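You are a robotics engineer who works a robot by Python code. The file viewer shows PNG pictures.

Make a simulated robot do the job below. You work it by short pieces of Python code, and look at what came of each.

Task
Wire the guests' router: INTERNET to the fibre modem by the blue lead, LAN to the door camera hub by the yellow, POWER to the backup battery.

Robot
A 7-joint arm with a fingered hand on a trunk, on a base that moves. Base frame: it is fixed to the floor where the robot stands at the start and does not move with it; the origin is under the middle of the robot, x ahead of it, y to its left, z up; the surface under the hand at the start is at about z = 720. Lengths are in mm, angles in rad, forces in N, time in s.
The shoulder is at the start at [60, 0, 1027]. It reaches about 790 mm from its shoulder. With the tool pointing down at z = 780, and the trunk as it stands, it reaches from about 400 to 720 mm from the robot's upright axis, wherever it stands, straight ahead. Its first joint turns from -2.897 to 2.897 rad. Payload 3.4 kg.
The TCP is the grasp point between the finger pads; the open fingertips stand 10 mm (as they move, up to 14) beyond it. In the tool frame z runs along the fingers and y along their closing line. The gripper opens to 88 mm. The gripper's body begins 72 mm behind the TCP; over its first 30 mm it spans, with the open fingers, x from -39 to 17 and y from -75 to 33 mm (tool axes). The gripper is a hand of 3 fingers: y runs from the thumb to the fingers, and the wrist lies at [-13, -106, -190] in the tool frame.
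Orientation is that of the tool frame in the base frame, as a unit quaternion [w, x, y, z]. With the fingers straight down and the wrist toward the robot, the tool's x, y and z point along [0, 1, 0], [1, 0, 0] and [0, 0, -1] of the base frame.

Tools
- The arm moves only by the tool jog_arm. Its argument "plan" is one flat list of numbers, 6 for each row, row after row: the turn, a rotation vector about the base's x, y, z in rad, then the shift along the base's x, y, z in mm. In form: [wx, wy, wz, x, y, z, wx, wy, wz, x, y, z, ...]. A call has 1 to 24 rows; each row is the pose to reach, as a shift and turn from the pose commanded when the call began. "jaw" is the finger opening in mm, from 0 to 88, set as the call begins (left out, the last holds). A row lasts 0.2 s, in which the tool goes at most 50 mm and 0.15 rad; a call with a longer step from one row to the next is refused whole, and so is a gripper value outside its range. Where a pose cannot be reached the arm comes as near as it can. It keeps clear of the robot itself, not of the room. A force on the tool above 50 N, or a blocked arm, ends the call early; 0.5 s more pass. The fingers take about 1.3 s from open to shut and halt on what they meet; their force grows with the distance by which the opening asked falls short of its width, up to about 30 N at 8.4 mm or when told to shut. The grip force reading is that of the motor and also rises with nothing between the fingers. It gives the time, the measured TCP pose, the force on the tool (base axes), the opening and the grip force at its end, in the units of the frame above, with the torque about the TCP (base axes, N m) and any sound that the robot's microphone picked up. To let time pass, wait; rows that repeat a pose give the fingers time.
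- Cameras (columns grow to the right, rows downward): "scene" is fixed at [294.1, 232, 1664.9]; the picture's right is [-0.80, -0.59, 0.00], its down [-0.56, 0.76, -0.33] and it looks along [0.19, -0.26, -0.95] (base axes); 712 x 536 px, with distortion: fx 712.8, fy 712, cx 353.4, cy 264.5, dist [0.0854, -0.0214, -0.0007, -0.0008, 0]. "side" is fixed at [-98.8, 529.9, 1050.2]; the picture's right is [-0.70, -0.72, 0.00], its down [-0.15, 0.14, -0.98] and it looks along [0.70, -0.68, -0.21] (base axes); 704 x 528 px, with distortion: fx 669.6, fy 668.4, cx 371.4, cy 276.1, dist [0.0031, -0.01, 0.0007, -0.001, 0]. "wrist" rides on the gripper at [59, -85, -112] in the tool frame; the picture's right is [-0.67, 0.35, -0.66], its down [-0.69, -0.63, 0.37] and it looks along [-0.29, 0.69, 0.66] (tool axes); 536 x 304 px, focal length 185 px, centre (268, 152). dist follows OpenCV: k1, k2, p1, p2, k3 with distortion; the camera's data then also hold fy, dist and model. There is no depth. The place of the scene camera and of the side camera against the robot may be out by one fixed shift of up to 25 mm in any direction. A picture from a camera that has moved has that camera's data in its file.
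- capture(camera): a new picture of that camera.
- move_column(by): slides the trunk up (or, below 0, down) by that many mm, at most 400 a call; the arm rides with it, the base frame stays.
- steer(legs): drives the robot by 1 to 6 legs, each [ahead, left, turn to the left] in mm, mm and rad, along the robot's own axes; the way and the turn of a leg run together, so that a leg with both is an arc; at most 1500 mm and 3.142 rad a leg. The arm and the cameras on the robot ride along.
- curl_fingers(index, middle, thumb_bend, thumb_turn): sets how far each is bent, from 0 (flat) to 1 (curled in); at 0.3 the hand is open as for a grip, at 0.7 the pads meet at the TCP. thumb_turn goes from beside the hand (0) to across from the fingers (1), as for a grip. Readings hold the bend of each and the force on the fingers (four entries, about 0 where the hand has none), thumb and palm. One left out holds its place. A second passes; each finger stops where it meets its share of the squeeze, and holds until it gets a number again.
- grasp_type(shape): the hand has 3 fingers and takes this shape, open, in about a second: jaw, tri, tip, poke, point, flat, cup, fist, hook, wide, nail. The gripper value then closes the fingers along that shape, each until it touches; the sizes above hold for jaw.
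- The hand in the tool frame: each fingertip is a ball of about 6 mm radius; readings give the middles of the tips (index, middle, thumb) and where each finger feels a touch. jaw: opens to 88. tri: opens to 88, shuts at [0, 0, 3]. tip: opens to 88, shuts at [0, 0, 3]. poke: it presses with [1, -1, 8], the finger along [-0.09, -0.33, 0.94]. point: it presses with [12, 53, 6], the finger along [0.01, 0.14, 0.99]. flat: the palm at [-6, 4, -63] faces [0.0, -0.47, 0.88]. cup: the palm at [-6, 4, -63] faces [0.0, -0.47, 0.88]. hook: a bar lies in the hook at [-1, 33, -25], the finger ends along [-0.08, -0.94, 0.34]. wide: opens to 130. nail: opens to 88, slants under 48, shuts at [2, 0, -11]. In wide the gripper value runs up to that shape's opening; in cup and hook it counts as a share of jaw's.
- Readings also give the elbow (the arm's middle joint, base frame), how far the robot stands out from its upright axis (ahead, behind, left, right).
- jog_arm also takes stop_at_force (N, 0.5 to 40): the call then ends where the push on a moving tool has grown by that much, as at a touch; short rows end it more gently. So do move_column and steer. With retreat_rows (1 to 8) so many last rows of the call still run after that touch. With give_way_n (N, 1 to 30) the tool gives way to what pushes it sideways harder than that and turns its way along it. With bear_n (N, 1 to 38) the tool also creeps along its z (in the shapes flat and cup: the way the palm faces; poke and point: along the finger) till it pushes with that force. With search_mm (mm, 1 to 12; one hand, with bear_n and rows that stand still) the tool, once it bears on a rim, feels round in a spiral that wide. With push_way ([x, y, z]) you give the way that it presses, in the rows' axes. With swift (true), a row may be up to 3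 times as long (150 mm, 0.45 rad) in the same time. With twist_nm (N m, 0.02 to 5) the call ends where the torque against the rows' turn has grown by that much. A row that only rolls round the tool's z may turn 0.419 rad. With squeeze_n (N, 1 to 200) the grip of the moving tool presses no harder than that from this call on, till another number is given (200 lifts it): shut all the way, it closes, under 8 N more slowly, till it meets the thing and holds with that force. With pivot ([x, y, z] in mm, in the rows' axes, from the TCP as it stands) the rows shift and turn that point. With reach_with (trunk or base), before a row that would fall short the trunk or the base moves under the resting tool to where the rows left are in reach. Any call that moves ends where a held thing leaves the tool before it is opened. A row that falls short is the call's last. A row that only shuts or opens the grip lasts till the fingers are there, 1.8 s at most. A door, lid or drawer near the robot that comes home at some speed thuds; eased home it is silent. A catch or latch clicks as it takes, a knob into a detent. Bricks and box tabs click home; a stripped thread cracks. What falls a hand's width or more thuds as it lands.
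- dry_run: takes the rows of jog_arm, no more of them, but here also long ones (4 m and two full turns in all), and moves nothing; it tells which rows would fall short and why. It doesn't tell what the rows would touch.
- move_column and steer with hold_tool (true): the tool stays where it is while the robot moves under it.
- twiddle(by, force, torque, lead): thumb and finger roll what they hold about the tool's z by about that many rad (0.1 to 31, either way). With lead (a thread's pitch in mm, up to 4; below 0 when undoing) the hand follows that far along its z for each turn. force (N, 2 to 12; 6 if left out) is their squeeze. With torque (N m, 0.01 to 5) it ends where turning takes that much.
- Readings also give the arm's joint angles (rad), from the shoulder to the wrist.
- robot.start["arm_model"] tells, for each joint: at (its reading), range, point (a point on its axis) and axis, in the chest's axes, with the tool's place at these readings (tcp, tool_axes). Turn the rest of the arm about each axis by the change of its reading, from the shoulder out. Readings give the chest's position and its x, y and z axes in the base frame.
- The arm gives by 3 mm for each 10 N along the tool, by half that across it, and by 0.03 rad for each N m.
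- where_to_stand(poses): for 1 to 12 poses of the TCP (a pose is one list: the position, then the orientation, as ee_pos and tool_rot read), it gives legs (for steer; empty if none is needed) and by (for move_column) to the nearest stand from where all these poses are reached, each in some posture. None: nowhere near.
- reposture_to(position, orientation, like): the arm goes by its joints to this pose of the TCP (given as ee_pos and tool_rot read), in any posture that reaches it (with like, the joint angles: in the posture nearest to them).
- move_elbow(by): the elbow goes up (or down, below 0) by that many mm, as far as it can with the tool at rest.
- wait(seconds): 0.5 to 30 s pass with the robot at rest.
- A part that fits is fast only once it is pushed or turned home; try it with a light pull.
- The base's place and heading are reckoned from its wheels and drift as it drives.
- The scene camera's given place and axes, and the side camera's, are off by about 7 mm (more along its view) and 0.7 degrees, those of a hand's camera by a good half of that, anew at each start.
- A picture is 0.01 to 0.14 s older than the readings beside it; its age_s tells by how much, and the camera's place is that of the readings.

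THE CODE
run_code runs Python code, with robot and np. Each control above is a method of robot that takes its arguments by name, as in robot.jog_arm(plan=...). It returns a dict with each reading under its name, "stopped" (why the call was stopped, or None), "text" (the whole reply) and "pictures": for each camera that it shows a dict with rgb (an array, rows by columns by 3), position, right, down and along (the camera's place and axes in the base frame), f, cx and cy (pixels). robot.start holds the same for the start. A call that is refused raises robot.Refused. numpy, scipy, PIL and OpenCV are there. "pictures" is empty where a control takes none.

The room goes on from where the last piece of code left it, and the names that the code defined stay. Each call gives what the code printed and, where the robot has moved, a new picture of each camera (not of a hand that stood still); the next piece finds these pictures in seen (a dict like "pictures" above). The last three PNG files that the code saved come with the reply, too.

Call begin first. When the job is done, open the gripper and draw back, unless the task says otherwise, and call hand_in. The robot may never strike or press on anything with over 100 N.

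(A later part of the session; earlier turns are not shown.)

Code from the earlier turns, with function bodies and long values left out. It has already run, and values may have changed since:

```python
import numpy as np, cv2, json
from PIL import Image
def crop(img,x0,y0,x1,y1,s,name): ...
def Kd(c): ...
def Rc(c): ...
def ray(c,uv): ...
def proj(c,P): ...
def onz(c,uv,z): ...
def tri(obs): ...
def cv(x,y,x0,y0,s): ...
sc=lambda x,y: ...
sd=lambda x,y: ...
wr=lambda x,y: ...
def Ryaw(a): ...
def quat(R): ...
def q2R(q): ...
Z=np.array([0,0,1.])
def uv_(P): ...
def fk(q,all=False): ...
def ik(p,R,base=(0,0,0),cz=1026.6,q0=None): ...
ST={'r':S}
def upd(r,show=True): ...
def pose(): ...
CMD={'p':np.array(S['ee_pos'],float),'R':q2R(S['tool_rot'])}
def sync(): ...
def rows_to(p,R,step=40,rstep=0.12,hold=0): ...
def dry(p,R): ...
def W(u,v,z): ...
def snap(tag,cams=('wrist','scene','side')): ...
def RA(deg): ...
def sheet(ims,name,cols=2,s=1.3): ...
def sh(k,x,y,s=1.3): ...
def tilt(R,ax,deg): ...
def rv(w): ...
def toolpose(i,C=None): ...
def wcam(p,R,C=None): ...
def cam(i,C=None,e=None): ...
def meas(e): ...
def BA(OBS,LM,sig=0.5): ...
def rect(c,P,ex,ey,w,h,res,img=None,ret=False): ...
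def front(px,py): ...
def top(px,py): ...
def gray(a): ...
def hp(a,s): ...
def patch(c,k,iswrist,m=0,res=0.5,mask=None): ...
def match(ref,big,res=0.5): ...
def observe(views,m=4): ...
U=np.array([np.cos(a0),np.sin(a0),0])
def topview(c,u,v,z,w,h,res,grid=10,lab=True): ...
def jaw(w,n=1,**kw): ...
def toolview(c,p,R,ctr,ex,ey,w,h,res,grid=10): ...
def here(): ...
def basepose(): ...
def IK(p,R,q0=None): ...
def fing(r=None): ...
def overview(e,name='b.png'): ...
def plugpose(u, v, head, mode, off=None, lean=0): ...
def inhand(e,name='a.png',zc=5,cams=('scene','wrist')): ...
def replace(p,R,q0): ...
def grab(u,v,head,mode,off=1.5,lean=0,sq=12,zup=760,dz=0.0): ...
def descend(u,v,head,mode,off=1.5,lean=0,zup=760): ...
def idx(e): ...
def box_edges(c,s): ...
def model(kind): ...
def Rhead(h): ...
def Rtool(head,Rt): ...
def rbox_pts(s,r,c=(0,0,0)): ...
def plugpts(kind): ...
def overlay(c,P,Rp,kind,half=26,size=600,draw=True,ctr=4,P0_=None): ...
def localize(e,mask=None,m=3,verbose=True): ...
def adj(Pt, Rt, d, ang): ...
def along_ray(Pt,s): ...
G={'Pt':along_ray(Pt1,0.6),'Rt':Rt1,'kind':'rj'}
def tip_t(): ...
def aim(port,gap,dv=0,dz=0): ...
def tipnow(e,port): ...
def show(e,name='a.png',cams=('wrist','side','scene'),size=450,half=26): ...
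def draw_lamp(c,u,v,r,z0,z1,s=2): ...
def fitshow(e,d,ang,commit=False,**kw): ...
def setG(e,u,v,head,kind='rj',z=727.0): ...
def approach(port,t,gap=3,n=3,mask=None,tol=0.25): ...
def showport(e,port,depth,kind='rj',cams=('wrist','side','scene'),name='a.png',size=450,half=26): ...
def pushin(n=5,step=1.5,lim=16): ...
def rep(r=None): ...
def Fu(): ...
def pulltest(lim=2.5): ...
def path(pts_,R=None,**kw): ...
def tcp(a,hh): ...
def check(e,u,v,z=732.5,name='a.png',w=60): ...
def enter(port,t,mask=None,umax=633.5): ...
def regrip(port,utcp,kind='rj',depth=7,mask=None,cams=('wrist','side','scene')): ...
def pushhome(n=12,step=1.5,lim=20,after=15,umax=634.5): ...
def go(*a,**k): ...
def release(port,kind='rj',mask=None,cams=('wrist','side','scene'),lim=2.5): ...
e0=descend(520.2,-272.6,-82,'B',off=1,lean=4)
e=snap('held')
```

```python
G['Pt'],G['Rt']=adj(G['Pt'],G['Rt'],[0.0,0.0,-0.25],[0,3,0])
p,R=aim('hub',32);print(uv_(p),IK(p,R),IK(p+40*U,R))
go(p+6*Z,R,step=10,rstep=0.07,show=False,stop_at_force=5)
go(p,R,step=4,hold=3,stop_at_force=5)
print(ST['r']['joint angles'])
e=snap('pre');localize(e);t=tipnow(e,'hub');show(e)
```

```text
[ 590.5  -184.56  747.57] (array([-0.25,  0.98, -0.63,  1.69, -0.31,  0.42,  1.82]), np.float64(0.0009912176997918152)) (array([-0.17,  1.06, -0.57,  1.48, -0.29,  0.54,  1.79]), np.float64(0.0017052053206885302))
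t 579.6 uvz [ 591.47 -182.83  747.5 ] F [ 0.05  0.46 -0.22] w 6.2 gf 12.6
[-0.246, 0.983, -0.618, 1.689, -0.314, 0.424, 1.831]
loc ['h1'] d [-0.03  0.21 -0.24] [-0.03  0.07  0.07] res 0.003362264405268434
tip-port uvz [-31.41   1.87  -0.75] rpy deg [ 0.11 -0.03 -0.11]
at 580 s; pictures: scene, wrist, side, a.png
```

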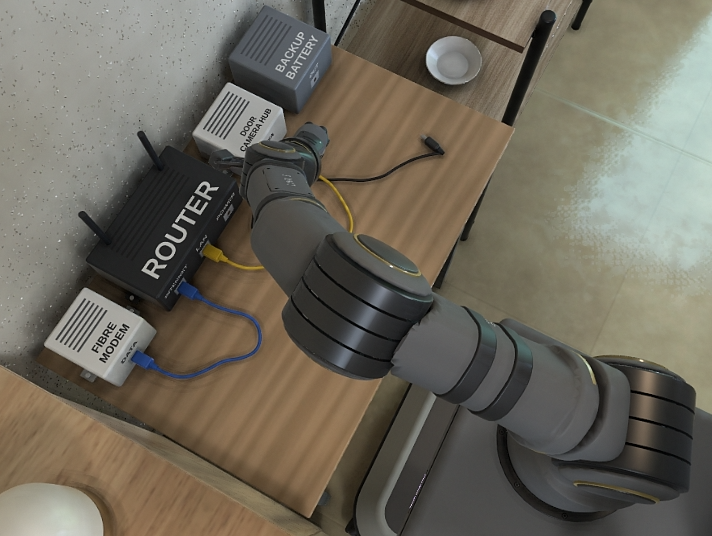

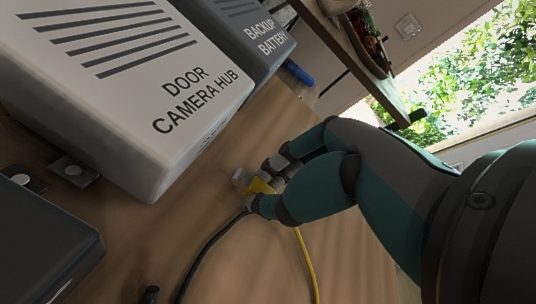

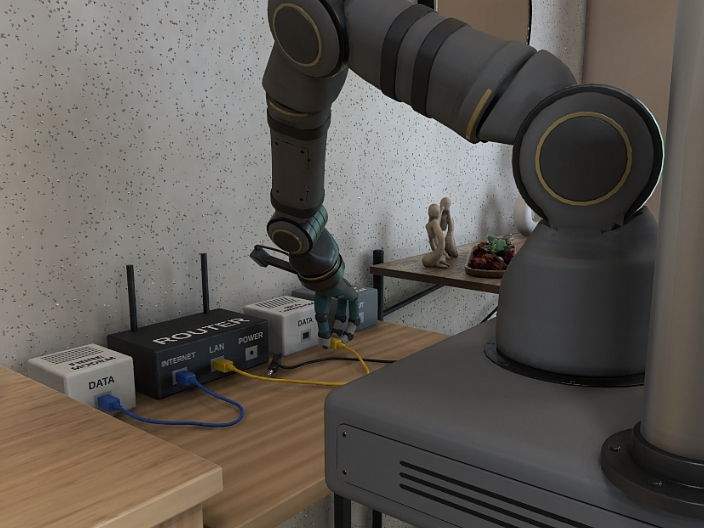

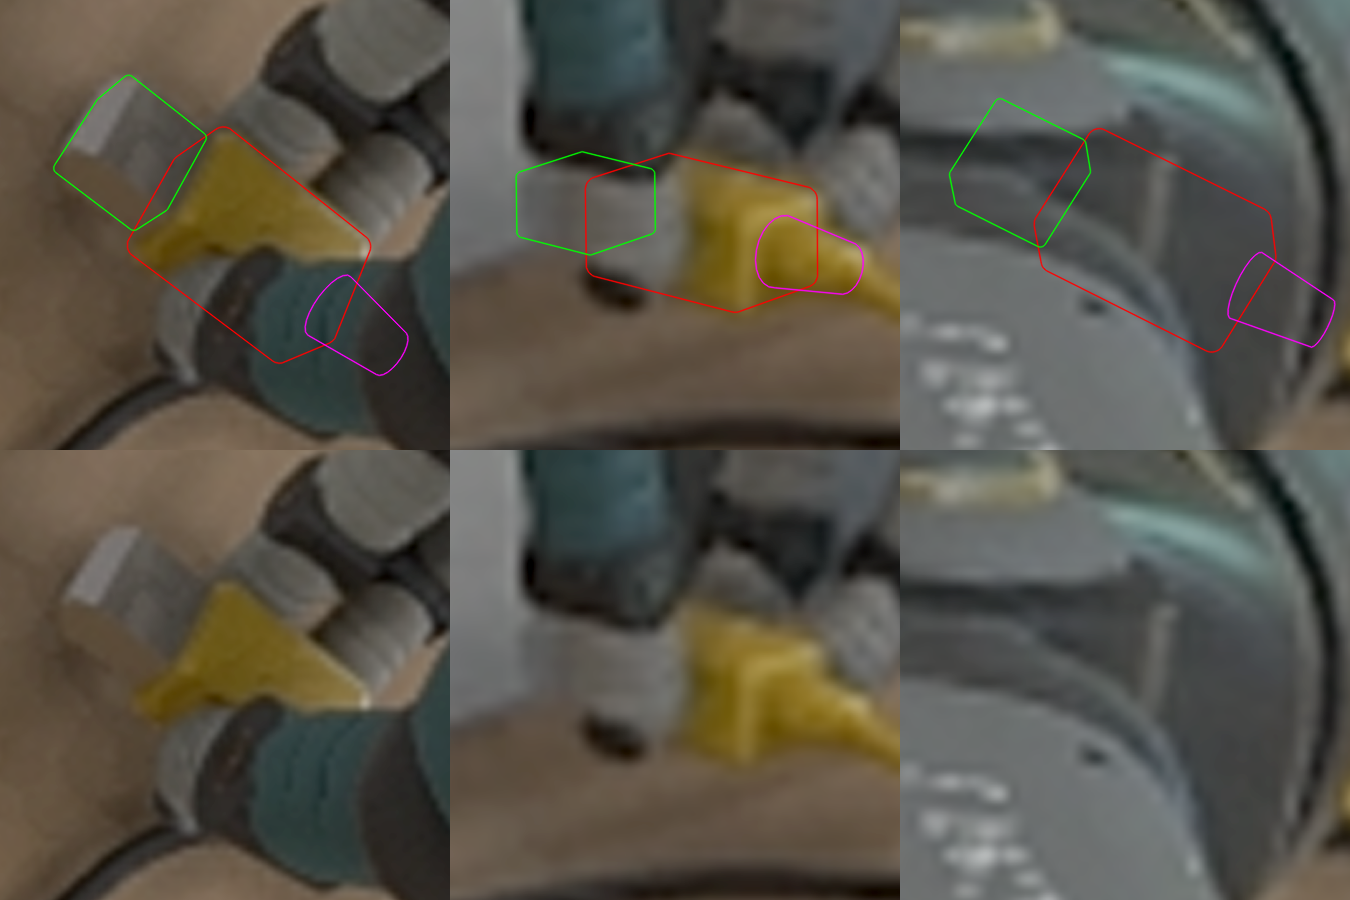

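```python
G['Pt'],G['Rt']=adj(G['Pt'],G['Rt'],[-0.2,-0.3,0],[0,0,-0.5])
t=tipnow(e,'hub')
e=enter('hub',t)
```

```text
tip-port uvz [-31.61   1.36  -0.75] rpy deg [ 0.11 -0.03 -0.61]
loc ['h1'] d [ 0.19  0.18 -0.17] [-0.03  0.06  0.04] res 0.004064383435661512
tip-port uvz [-2.25 -0.74 -0.05] rpy deg [ 0.11  0.05 -0.64]
loc ['h1'] d [-0.02  0.12 -0.12] [-0.02  0.02  0.02] res 0.002013851511236453
tip-port uvz [-3.01  0.72  0.92] rpy deg [ 0.1  -0.06 -0.57]
loc ['h1'] d [ 0.22  0.07 -0.06] [-0.01  0.05  0.01] res 0.0029498202087552276
tip-port uvz [-3.45 -0.47 -0.62] rpy deg [ 0.12  0.02 -0.62]
t 584.5 uvz [ 621.51 -184.5   747.5 ] F [0.44 0.   0.14] w 7.2 gf 12.5
t 585.5 uvz [ 623.75 -184.3   747.3 ] F [-1.84  0.17 -0.1 ] w 7.2 gf 11.4
t 586.5 uvz [ 624.2  -186.27  746.9 ] F [-5.46 -0.84 -0.14] w 7.4 gf 11.7
t 587.5 uvz [ 624.96 -185.87  747.6 ] F [-9.26 -1.53  0.55] w 7.4 gf 11.7
   tips [[7.4, 7.9, 4.7], [-7.4, 11.1, 2.9], [-0.1, -13.6, 3.2]] ff [10.2, 4.3, 0.1, 0.1, 14.2, 0.0] touch [[6.5, 4.3, 4.4], [-8.6, 6.3, 2.4], [-0.4, -8.6, 4.0]]
loc ['h1'] d [ 0.36 -0.12  0.12] [ 0.02  0.03 -0.02] res 0.004810982266107545
tip-port uvz [ 1.42 -1.19 -0.41] rpy deg [ 0.15  0.3  -0.64]
at 588 s; pictures: scene, wrist, side, a.png
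```

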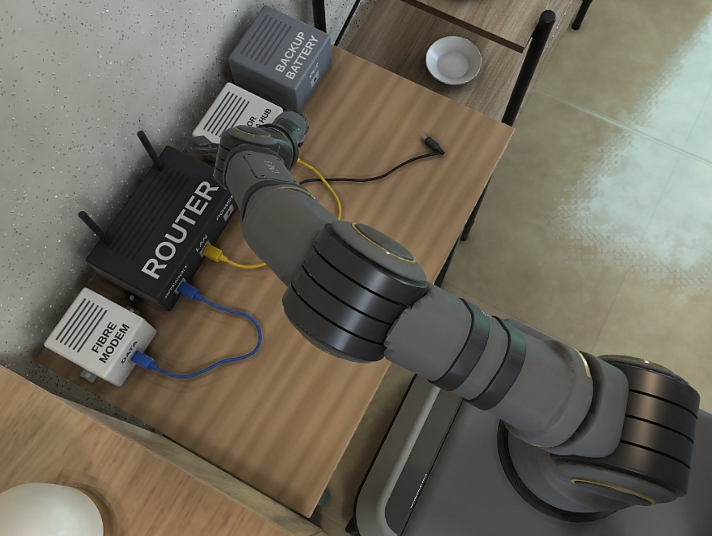

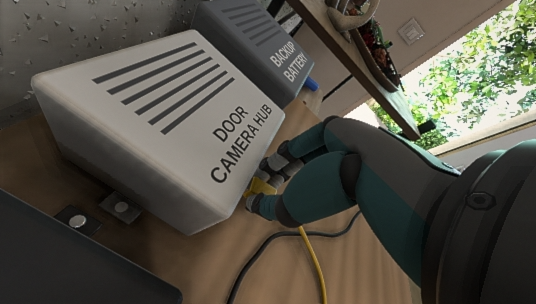

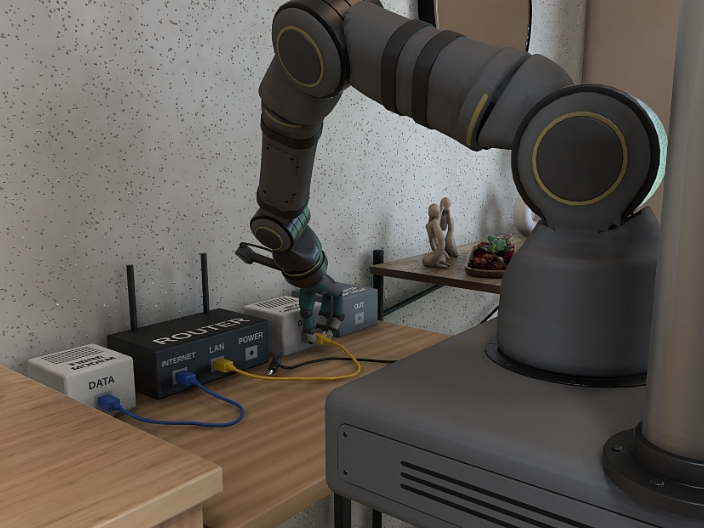

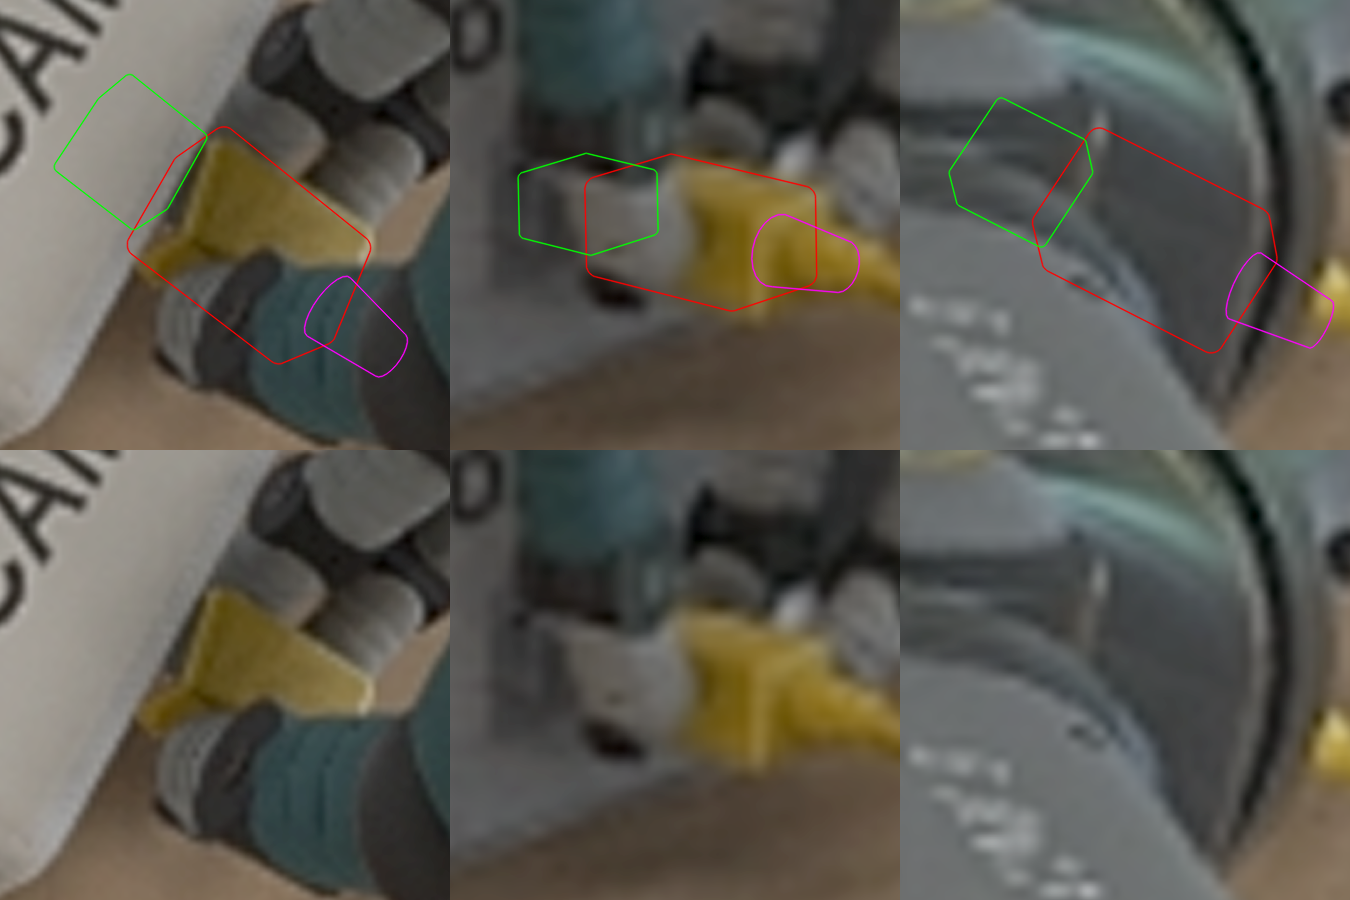

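```python
go(CMD['p']-6*U,step=1.5,hold=1,show=False)
go(CMD['p']-18*U,step=4,hold=3);fing()
e=snap('pre');localize(e);t=tipnow(e,'hub');show(e,cams=('wrist','side'),size=620)
```

```text
t 590.7 uvz [ 602.72 -185.44  746.7 ] F [-0.34 -0.02  0.3 ] w 5.2 gf 11.8
   tips [[3.7, 10.0, 5.0], [-7.5, 9.8, 4.3], [2.1, -11.5, 2.8]] ff [10.8, 2.3, 0.0, 0.0, 13.0, 0.0] touch [[4.1, 6.8, 3.6], [-6.8, 5.6, 2.9], [0.9, -9.4, 3.1]]
loc ['h1'] d [ 0.82  0.41 -0.21] [-0.06  0.17  0.11] res 0.010836959379957989
tip-port uvz [-19.66   0.24  -0.52] rpy deg [ 0.17  0.   -0.6 ]
at 591 s; pictures: scene, wrist, side, a.png
```

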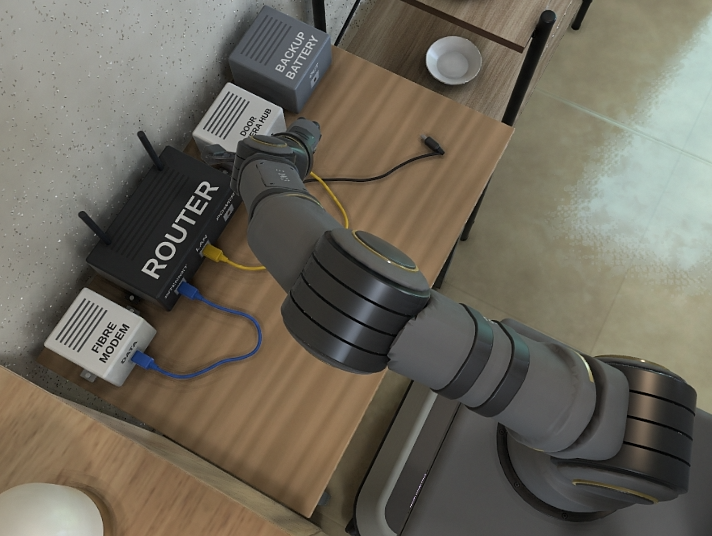

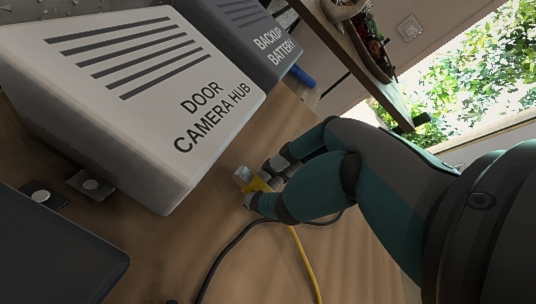

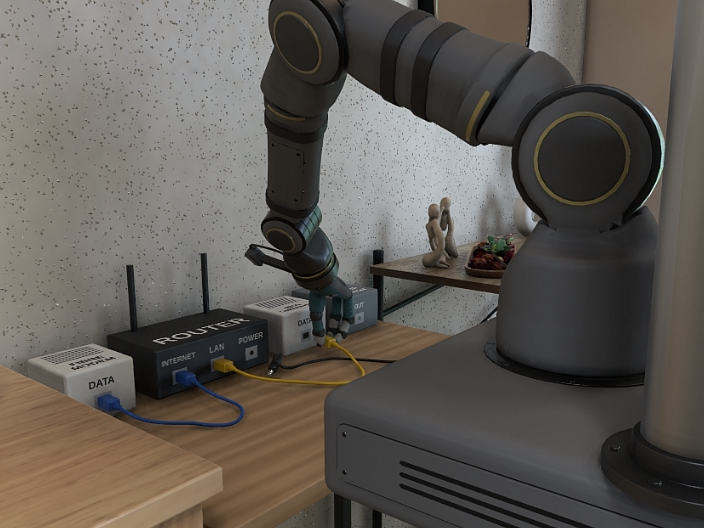

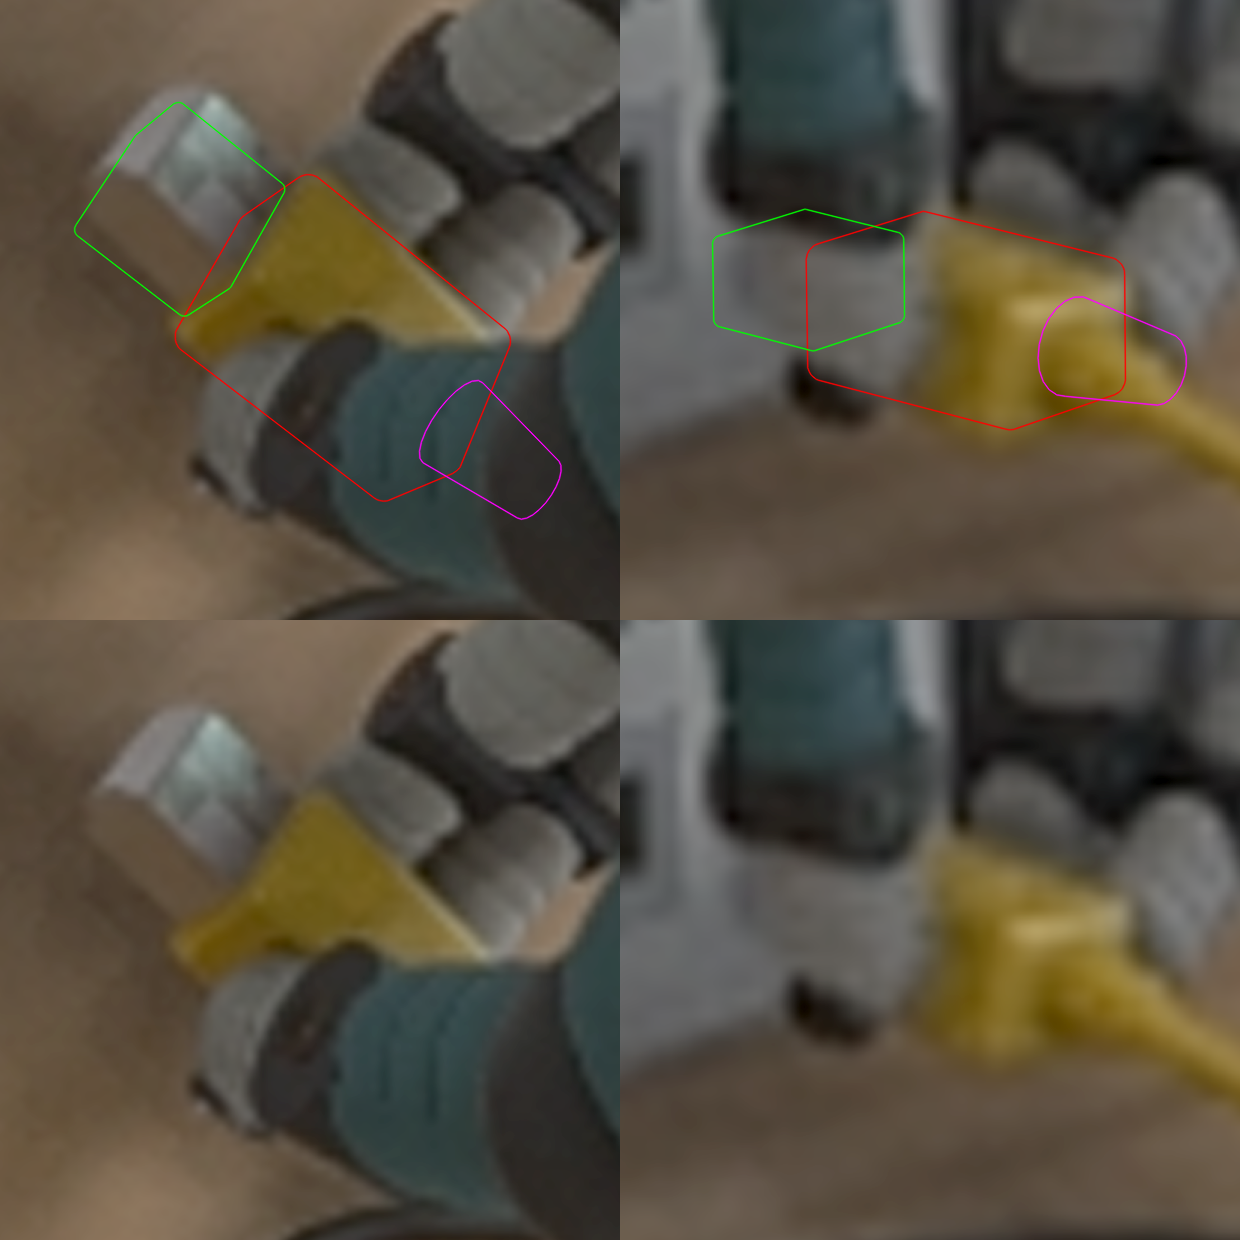

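```python
fitshow(e,[0,-0.3,-0.4],[8,-1,-4],False,cams=('wrist','side'),size=620)
```

```text
at 591 s; pictures: a.png
```

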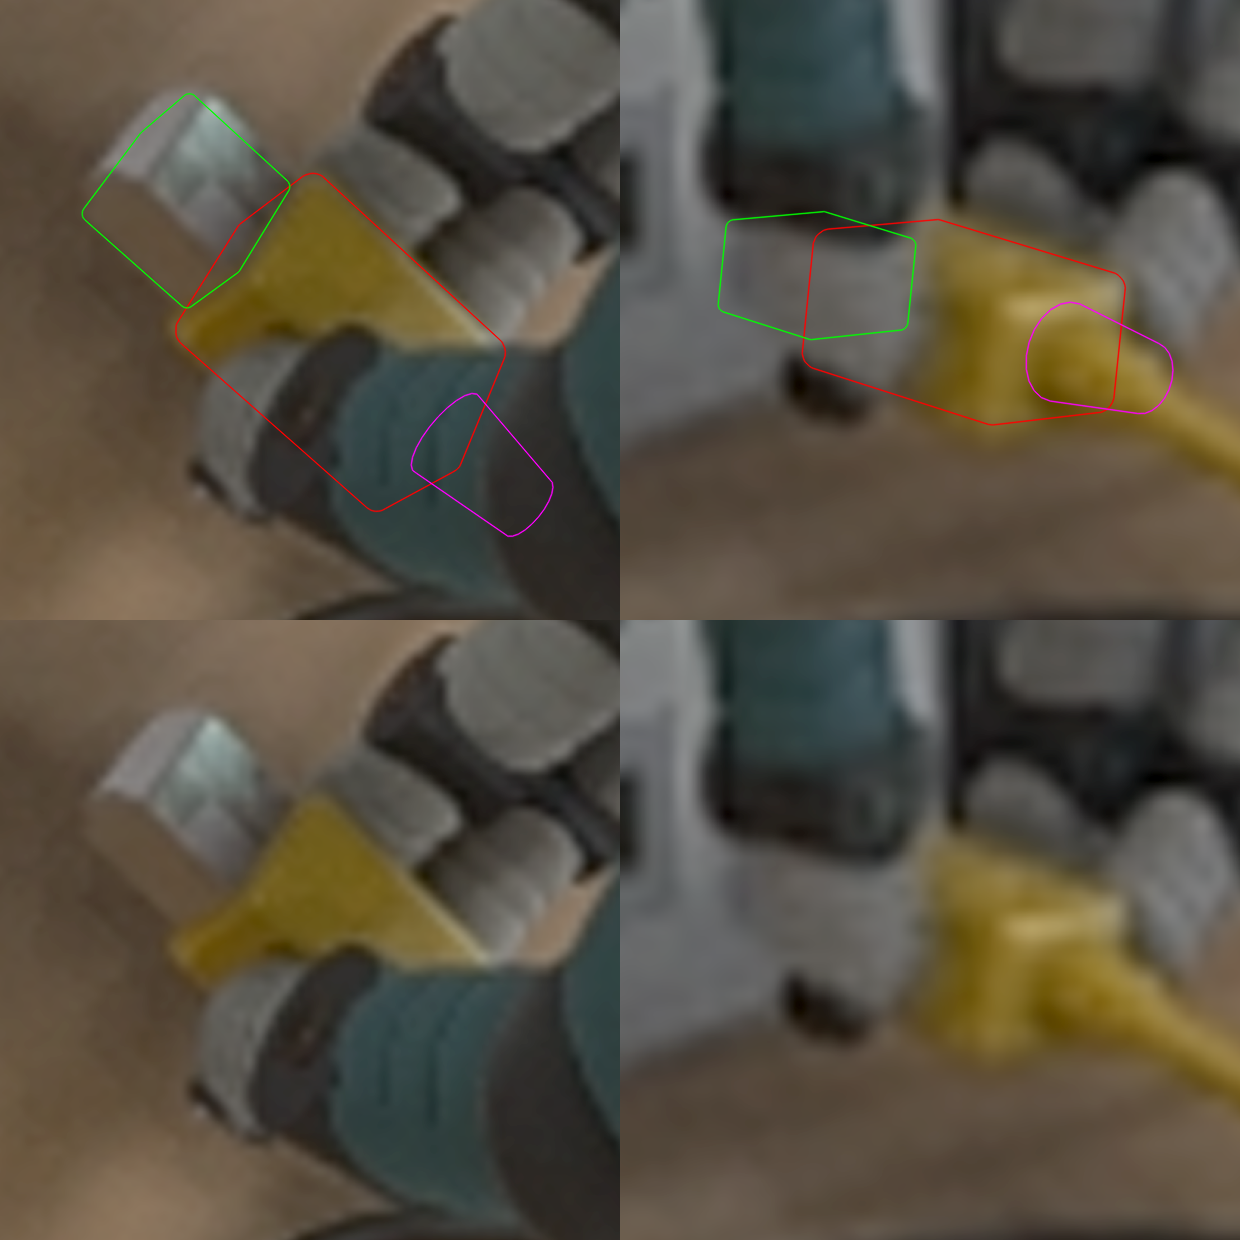

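```python
G['Pt'],G['Rt']=adj(G['Pt'],G['Rt'],[0.6,-0.3,-0.8],[8,-0.5,-4])
Image.fromarray(topview(cam(idx(e)),580,-170,724,240,160,0.25,20)).save('a.png')
```

```text
at 591 s; pictures: a.png
```

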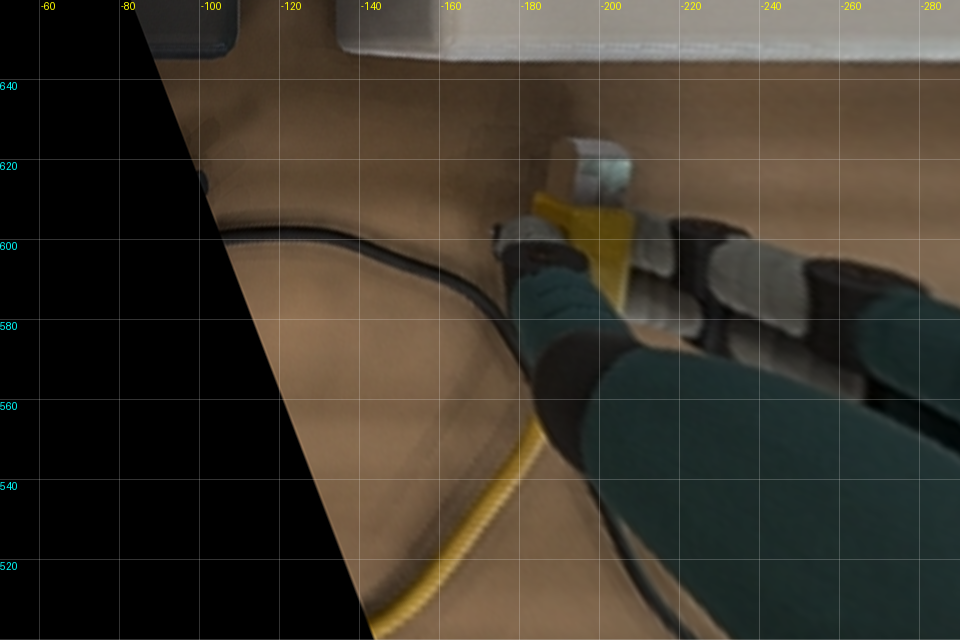

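```python
p,R=plugpose(604,-212,0,'B',-1,4)
go(p+745*Z,R,step=6,hold=1,stop_at_force=4,show=False)
go(p+737*Z,R,step=3,hold=1,stop_at_force=3,show=False)
go(p+728*Z,R,step=1,stop_at_force=2.5);fing()
jaw(19,4);rep()
if here()[2]>730.9: go(p+728*Z,R,step=0.7,stop_at_force=1.5)
fing()
e0=snap('pregrab');localize(e0);check(e0,606,-212)
```

```text
STOP: stopped in row 9: the force on the tool changed by as much as was asked; the commanded pose now lies on the row's line, as far along as the tool got
t 595.7 uvz [ 606.78 -210.29  731.1 ] F [ 0.28 -0.14  1.4 ] w 6.0 gf 12.0
   tips [[6.1, 9.2, 3.8], [-8.0, 9.7, 4.7], [1.1, -13.3, 3.2]] ff [9.8, 3.5, 0.1, 0.1, 13.3, 0.0] touch [[6.0, 6.0, 4.9], [-8.1, 5.1, 2.9], [0.7, -8.4, 3.1]]
t 597.4 uvz [ 606.89 -210.2   730.7 ] F [0.04 0.29 0.65] w 20.2 gf 0.1
   tips [[5.3, 14.4, 3.2], [-9.0, 17.0, 2.8], [0.3, -17.5, 2.4]] ff [0.0, 0.0, 0.0, 0.0, 0.0, 0.0] touch None
loc ['h1'] d [ 0.26  0.21 -0.15] [-0.06  0.1   0.03] res 0.003304257707952729
at 597 s; pictures: scene, wrist, side, a.png
```

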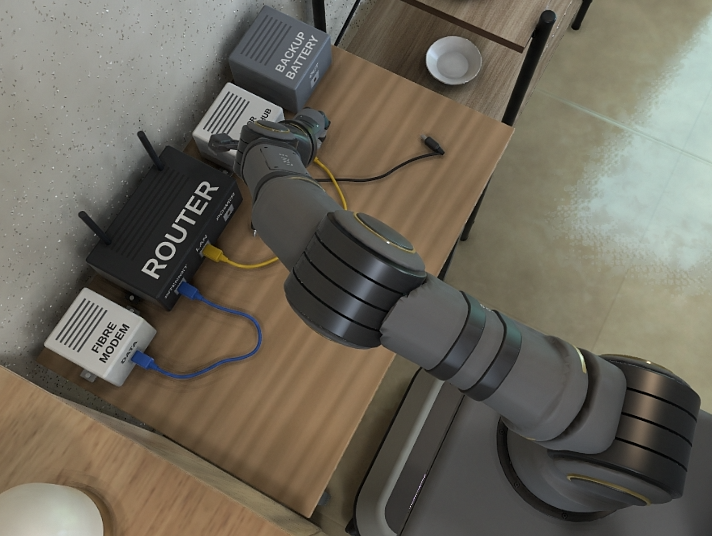

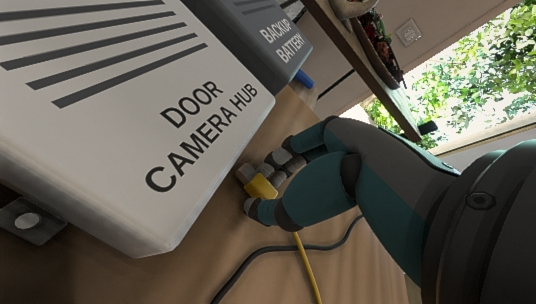

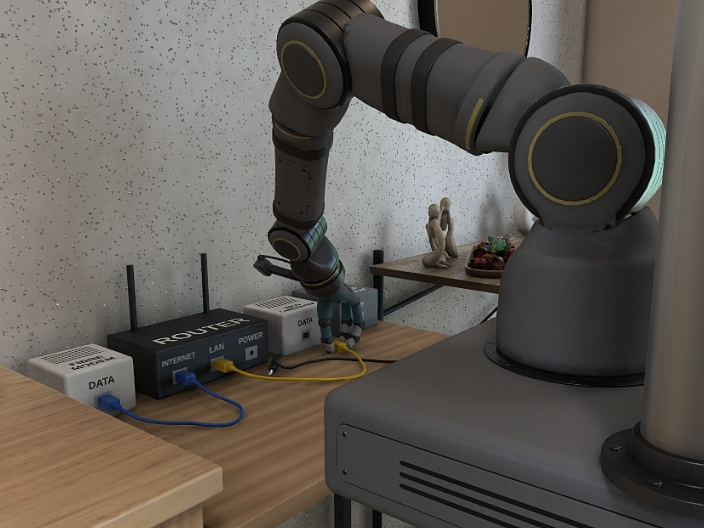

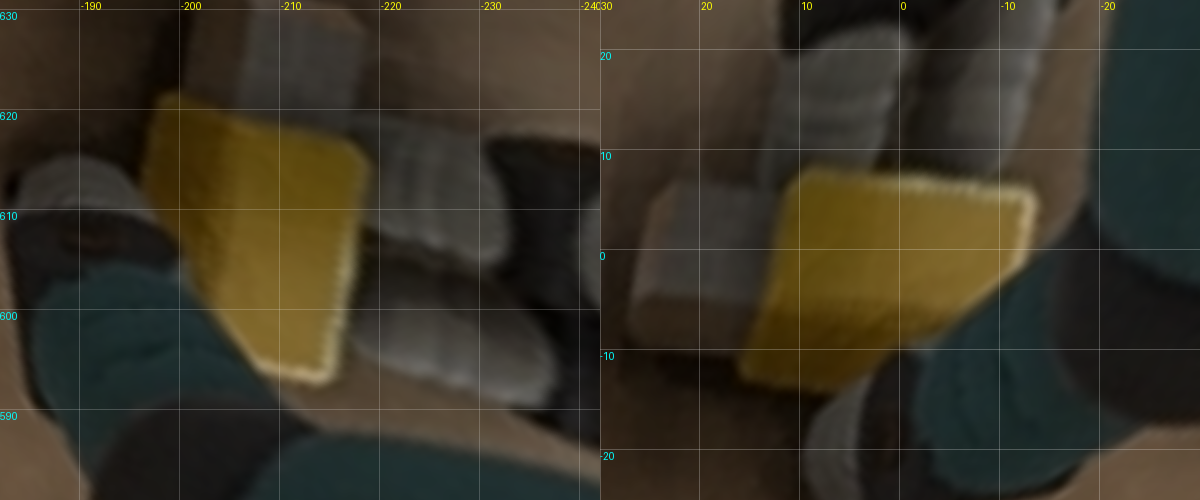

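```python
p,R=plugpose(605.5,-210,-5,'B',-0.5,4)
go(p+732.5*Z,R,step=2,rstep=0.04,hold=1,show=False)
go(p+728*Z,R,step=0.7,stop_at_force=1.5)
e0=snap('pregrab');localize(e0);setG(e0,606,-210.2,-5.5)
jaw(0,4,squeeze_n=12);rep();fing()
go(CMD['p']+20*Z,step=5,hold=1,show=False)
go(W(580,-185,765),Rtool(25,G['Rt']),step=10,rstep=0.07,hold=3,stop_at_force=6);fing()
e=snap('held');localize(e);show(e,cams=('wrist','side'),size=620)
```

```text
STOP: stopped in row 6: the force on the tool changed by as much as was asked; the commanded pose now lies on the row's line, as far along as the tool got
t 599.8 uvz [ 606.44 -209.84  730.9 ] F [ 0.1  -0.01  0.6 ] w 19.5 gf 0.0
loc ['h1'] d [ 0.28  0.2  -0.15] [-0.06  0.1   0.02] res 0.003253734715315204
Pt [0.3  0.99 3.86]
t 601.1 uvz [ 606.56 -209.65  730.8 ] F [-0.08 -0.34  1.38] w 9.0 gf 12.1
   tips [[4.4, 10.0, 3.7], [-9.3, 10.0, 3.4], [-1.0, -12.5, 3.5]] ff [7.9, 3.3, 0.0, 0.0, 11.3, 0.0] touch [[5.4, 7.0, 4.1], [-9.1, 6.4, 3.0], [-0.6, -7.6, 3.4]]
t 604.8 uvz [ 579.94 -186.04  764.  ] F [ 0.24  0.3  -0.04] w 8.7 gf 11.9
   tips [[4.4, 10.0, 3.7], [-9.3, 10.0, 3.4], [-0.5, -11.4, 3.5]] ff [7.8, 3.8, 0.0, 0.1, 11.6, 0.0] touch [[5.0, 6.4, 3.7], [-9.1, 6.2, 3.2], [-0.6, -7.9, 3.8]]
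loc ['hub', 'thub', 'h1'] d [ 0.22  0.07 -0.23] [-0.38  0.4   0.33] res 0.06819039602234511
at 605 s; pictures: scene, wrist, side, a.png
```

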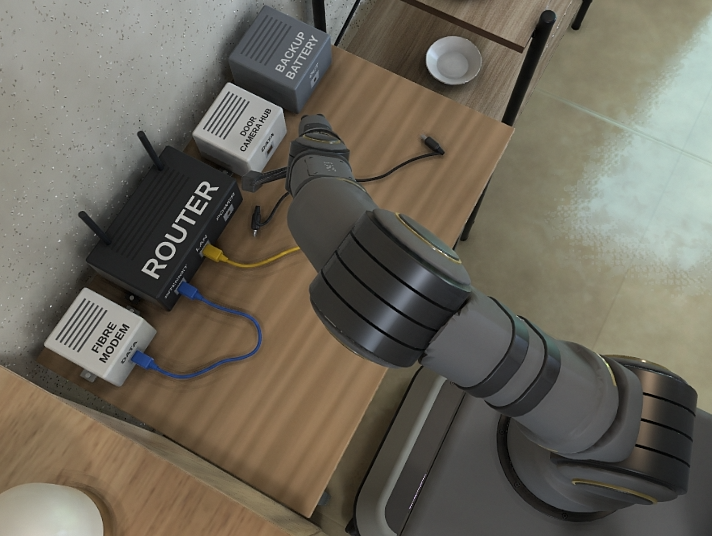

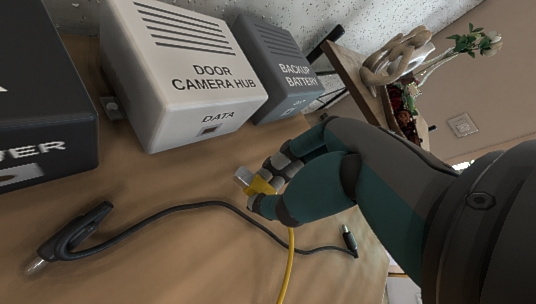

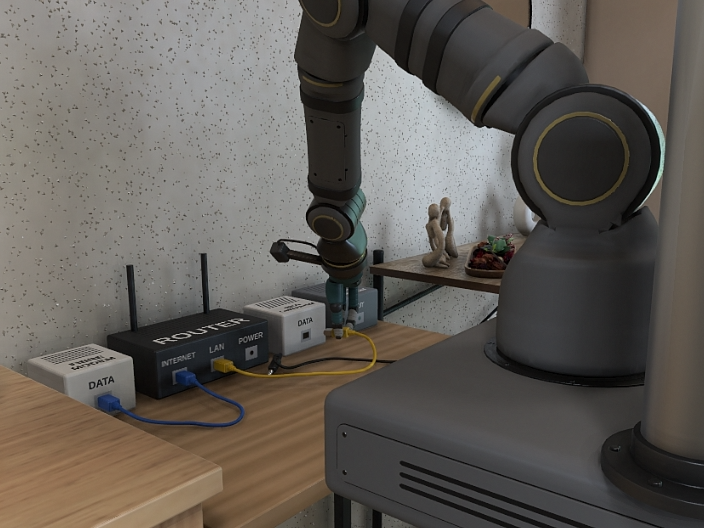

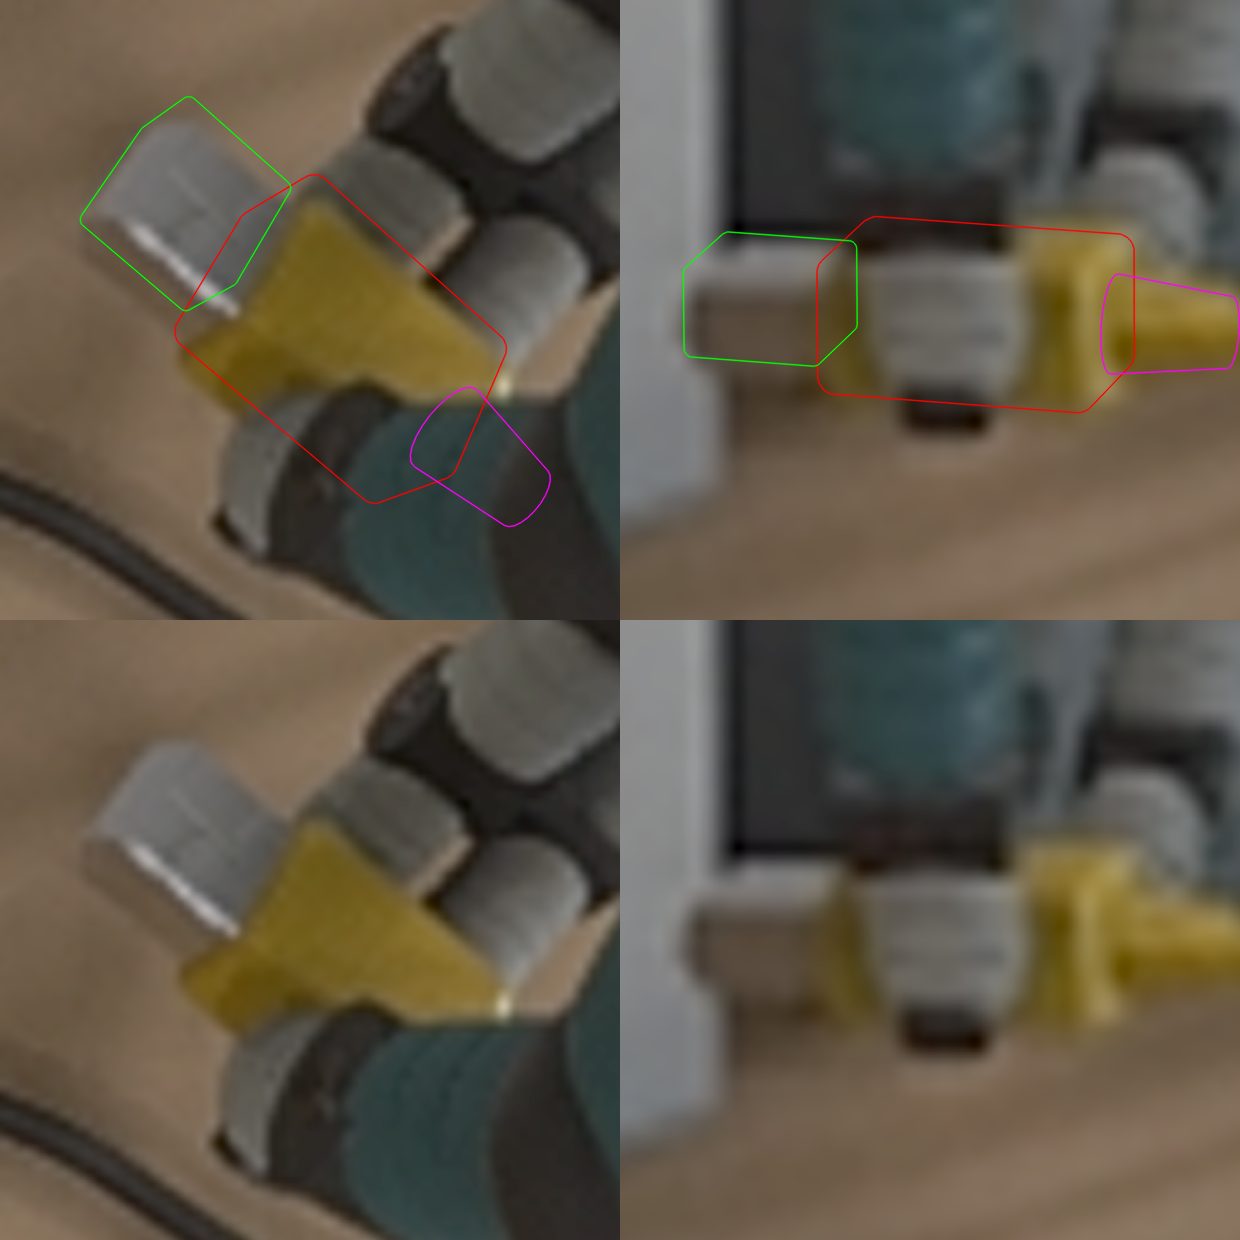

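```python
fitshow(e,[-0.5,1.9,0.1],[0,3.5,0.5],False,cams=('wrist','side'),size=620)
```

```text
at 605 s; pictures: a.png
```

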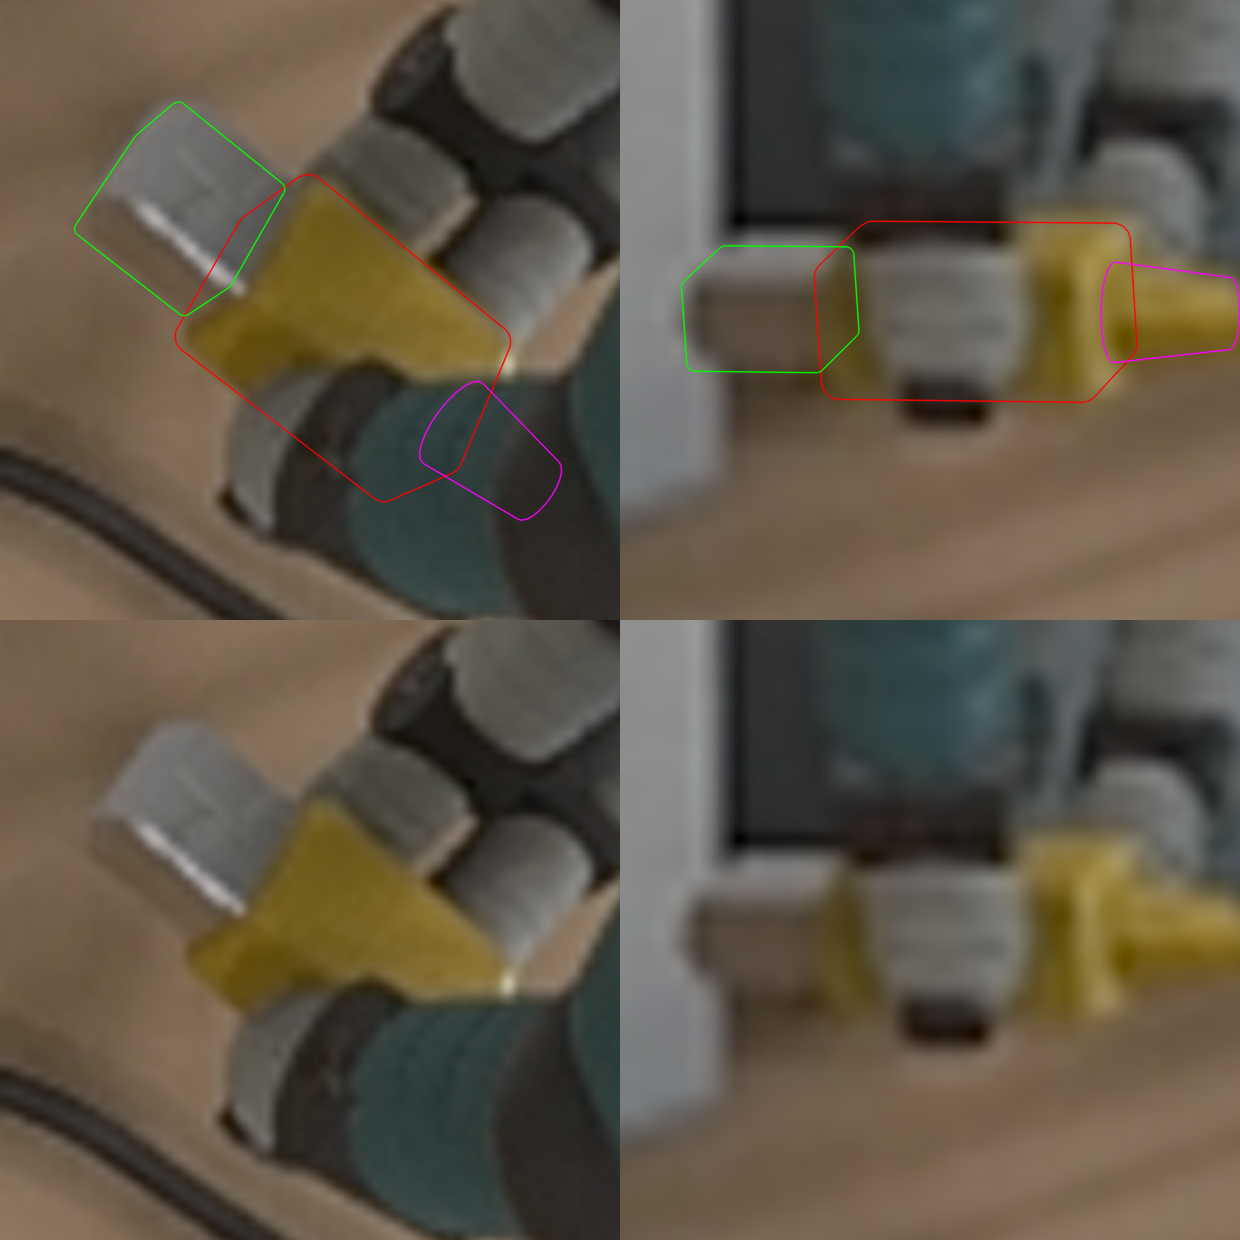

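```python
G['Pt'],G['Rt']=adj(G['Pt'],G['Rt'],[-0.6,1.8,0.2],[0,3.2,-0.3])
p,R=aim('hub',22)
go(p+4*Z-8*U,R,step=8,rstep=0.07,show=False,stop_at_force=5)
go(p,R,step=4,hold=3,stop_at_force=5)
def creep(port,gap,n=6,tol=0.25,gain=0.6,dv=0,dz=0,mask=None):
    for k in range(n):
        e=snap('pre',cams=('wrist',)) ;localize(e,mask=mask,verbose=False);t=tipnow(e,port)-[0,dv,dz]
        print('   cmd-meas',uv_(CMD['p']-e['p']))
        if abs(t[1])<tol and abs(t[2])<tol and abs(t[0]+gap)<1.2: break
        du=-gap-t[0]
        r=go(CMD['p']+W(du if abs(du)>1.2 else 0,-gain*t[1],-gain*t[2]),step=3,hold=2,stop_at_force=2,show=False)
        if r['stopped']: break
    return t
t=creep('hub',2.5)
e=snap('pre');localize(e);t=tipnow(e,'hub');show(e,cams=('wrist','side'),size=620)
```

```text
t 608.0 uvz [ 600.31 -183.81  745.2 ] F [-0.09  0.03 -0.01] w 9.1 gf 12.0
tip-port uvz [-22.54  -0.18  -1.37] rpy deg [ 0.22  0.04 -0.03]
   cmd-meas [0.11 0.69 2.13]
tip-port uvz [-2.05 -0.34 -0.44] rpy deg [ 0.2   0.06 -0.08]
   cmd-meas [0.15 0.53 1.15]
tip-port uvz [-2.11 -0.35 -0.48] rpy deg [ 0.14  0.05 -0.07]
   cmd-meas [0.15 0.73 1.51]
tip-port uvz [-2.99 -0.46  0.2 ] rpy deg [ 0.15  0.03 -0.04]
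   cmd-meas [0.51 1.4  1.  ]
tip-port uvz [-2.91 -0.45  0.24] rpy deg [ 0.15  0.03 -0.04]
   cmd-meas [0.41 1.69 0.88]
tip-port uvz [-1.91  0.72  0.13] rpy deg [ 0.2   0.01 -0.06]
   cmd-meas [-1.31  0.37  0.24]
loc ['h1'] d [-0.69 -0.17  0.13] [ 0.02 -0.13 -0.04] res 0.008528600650691942
tip-port uvz [-1.98  0.65  0.11] rpy deg [ 0.2   0.01 -0.06]
at 614 s; pictures: scene, wrist, side, a.png
```

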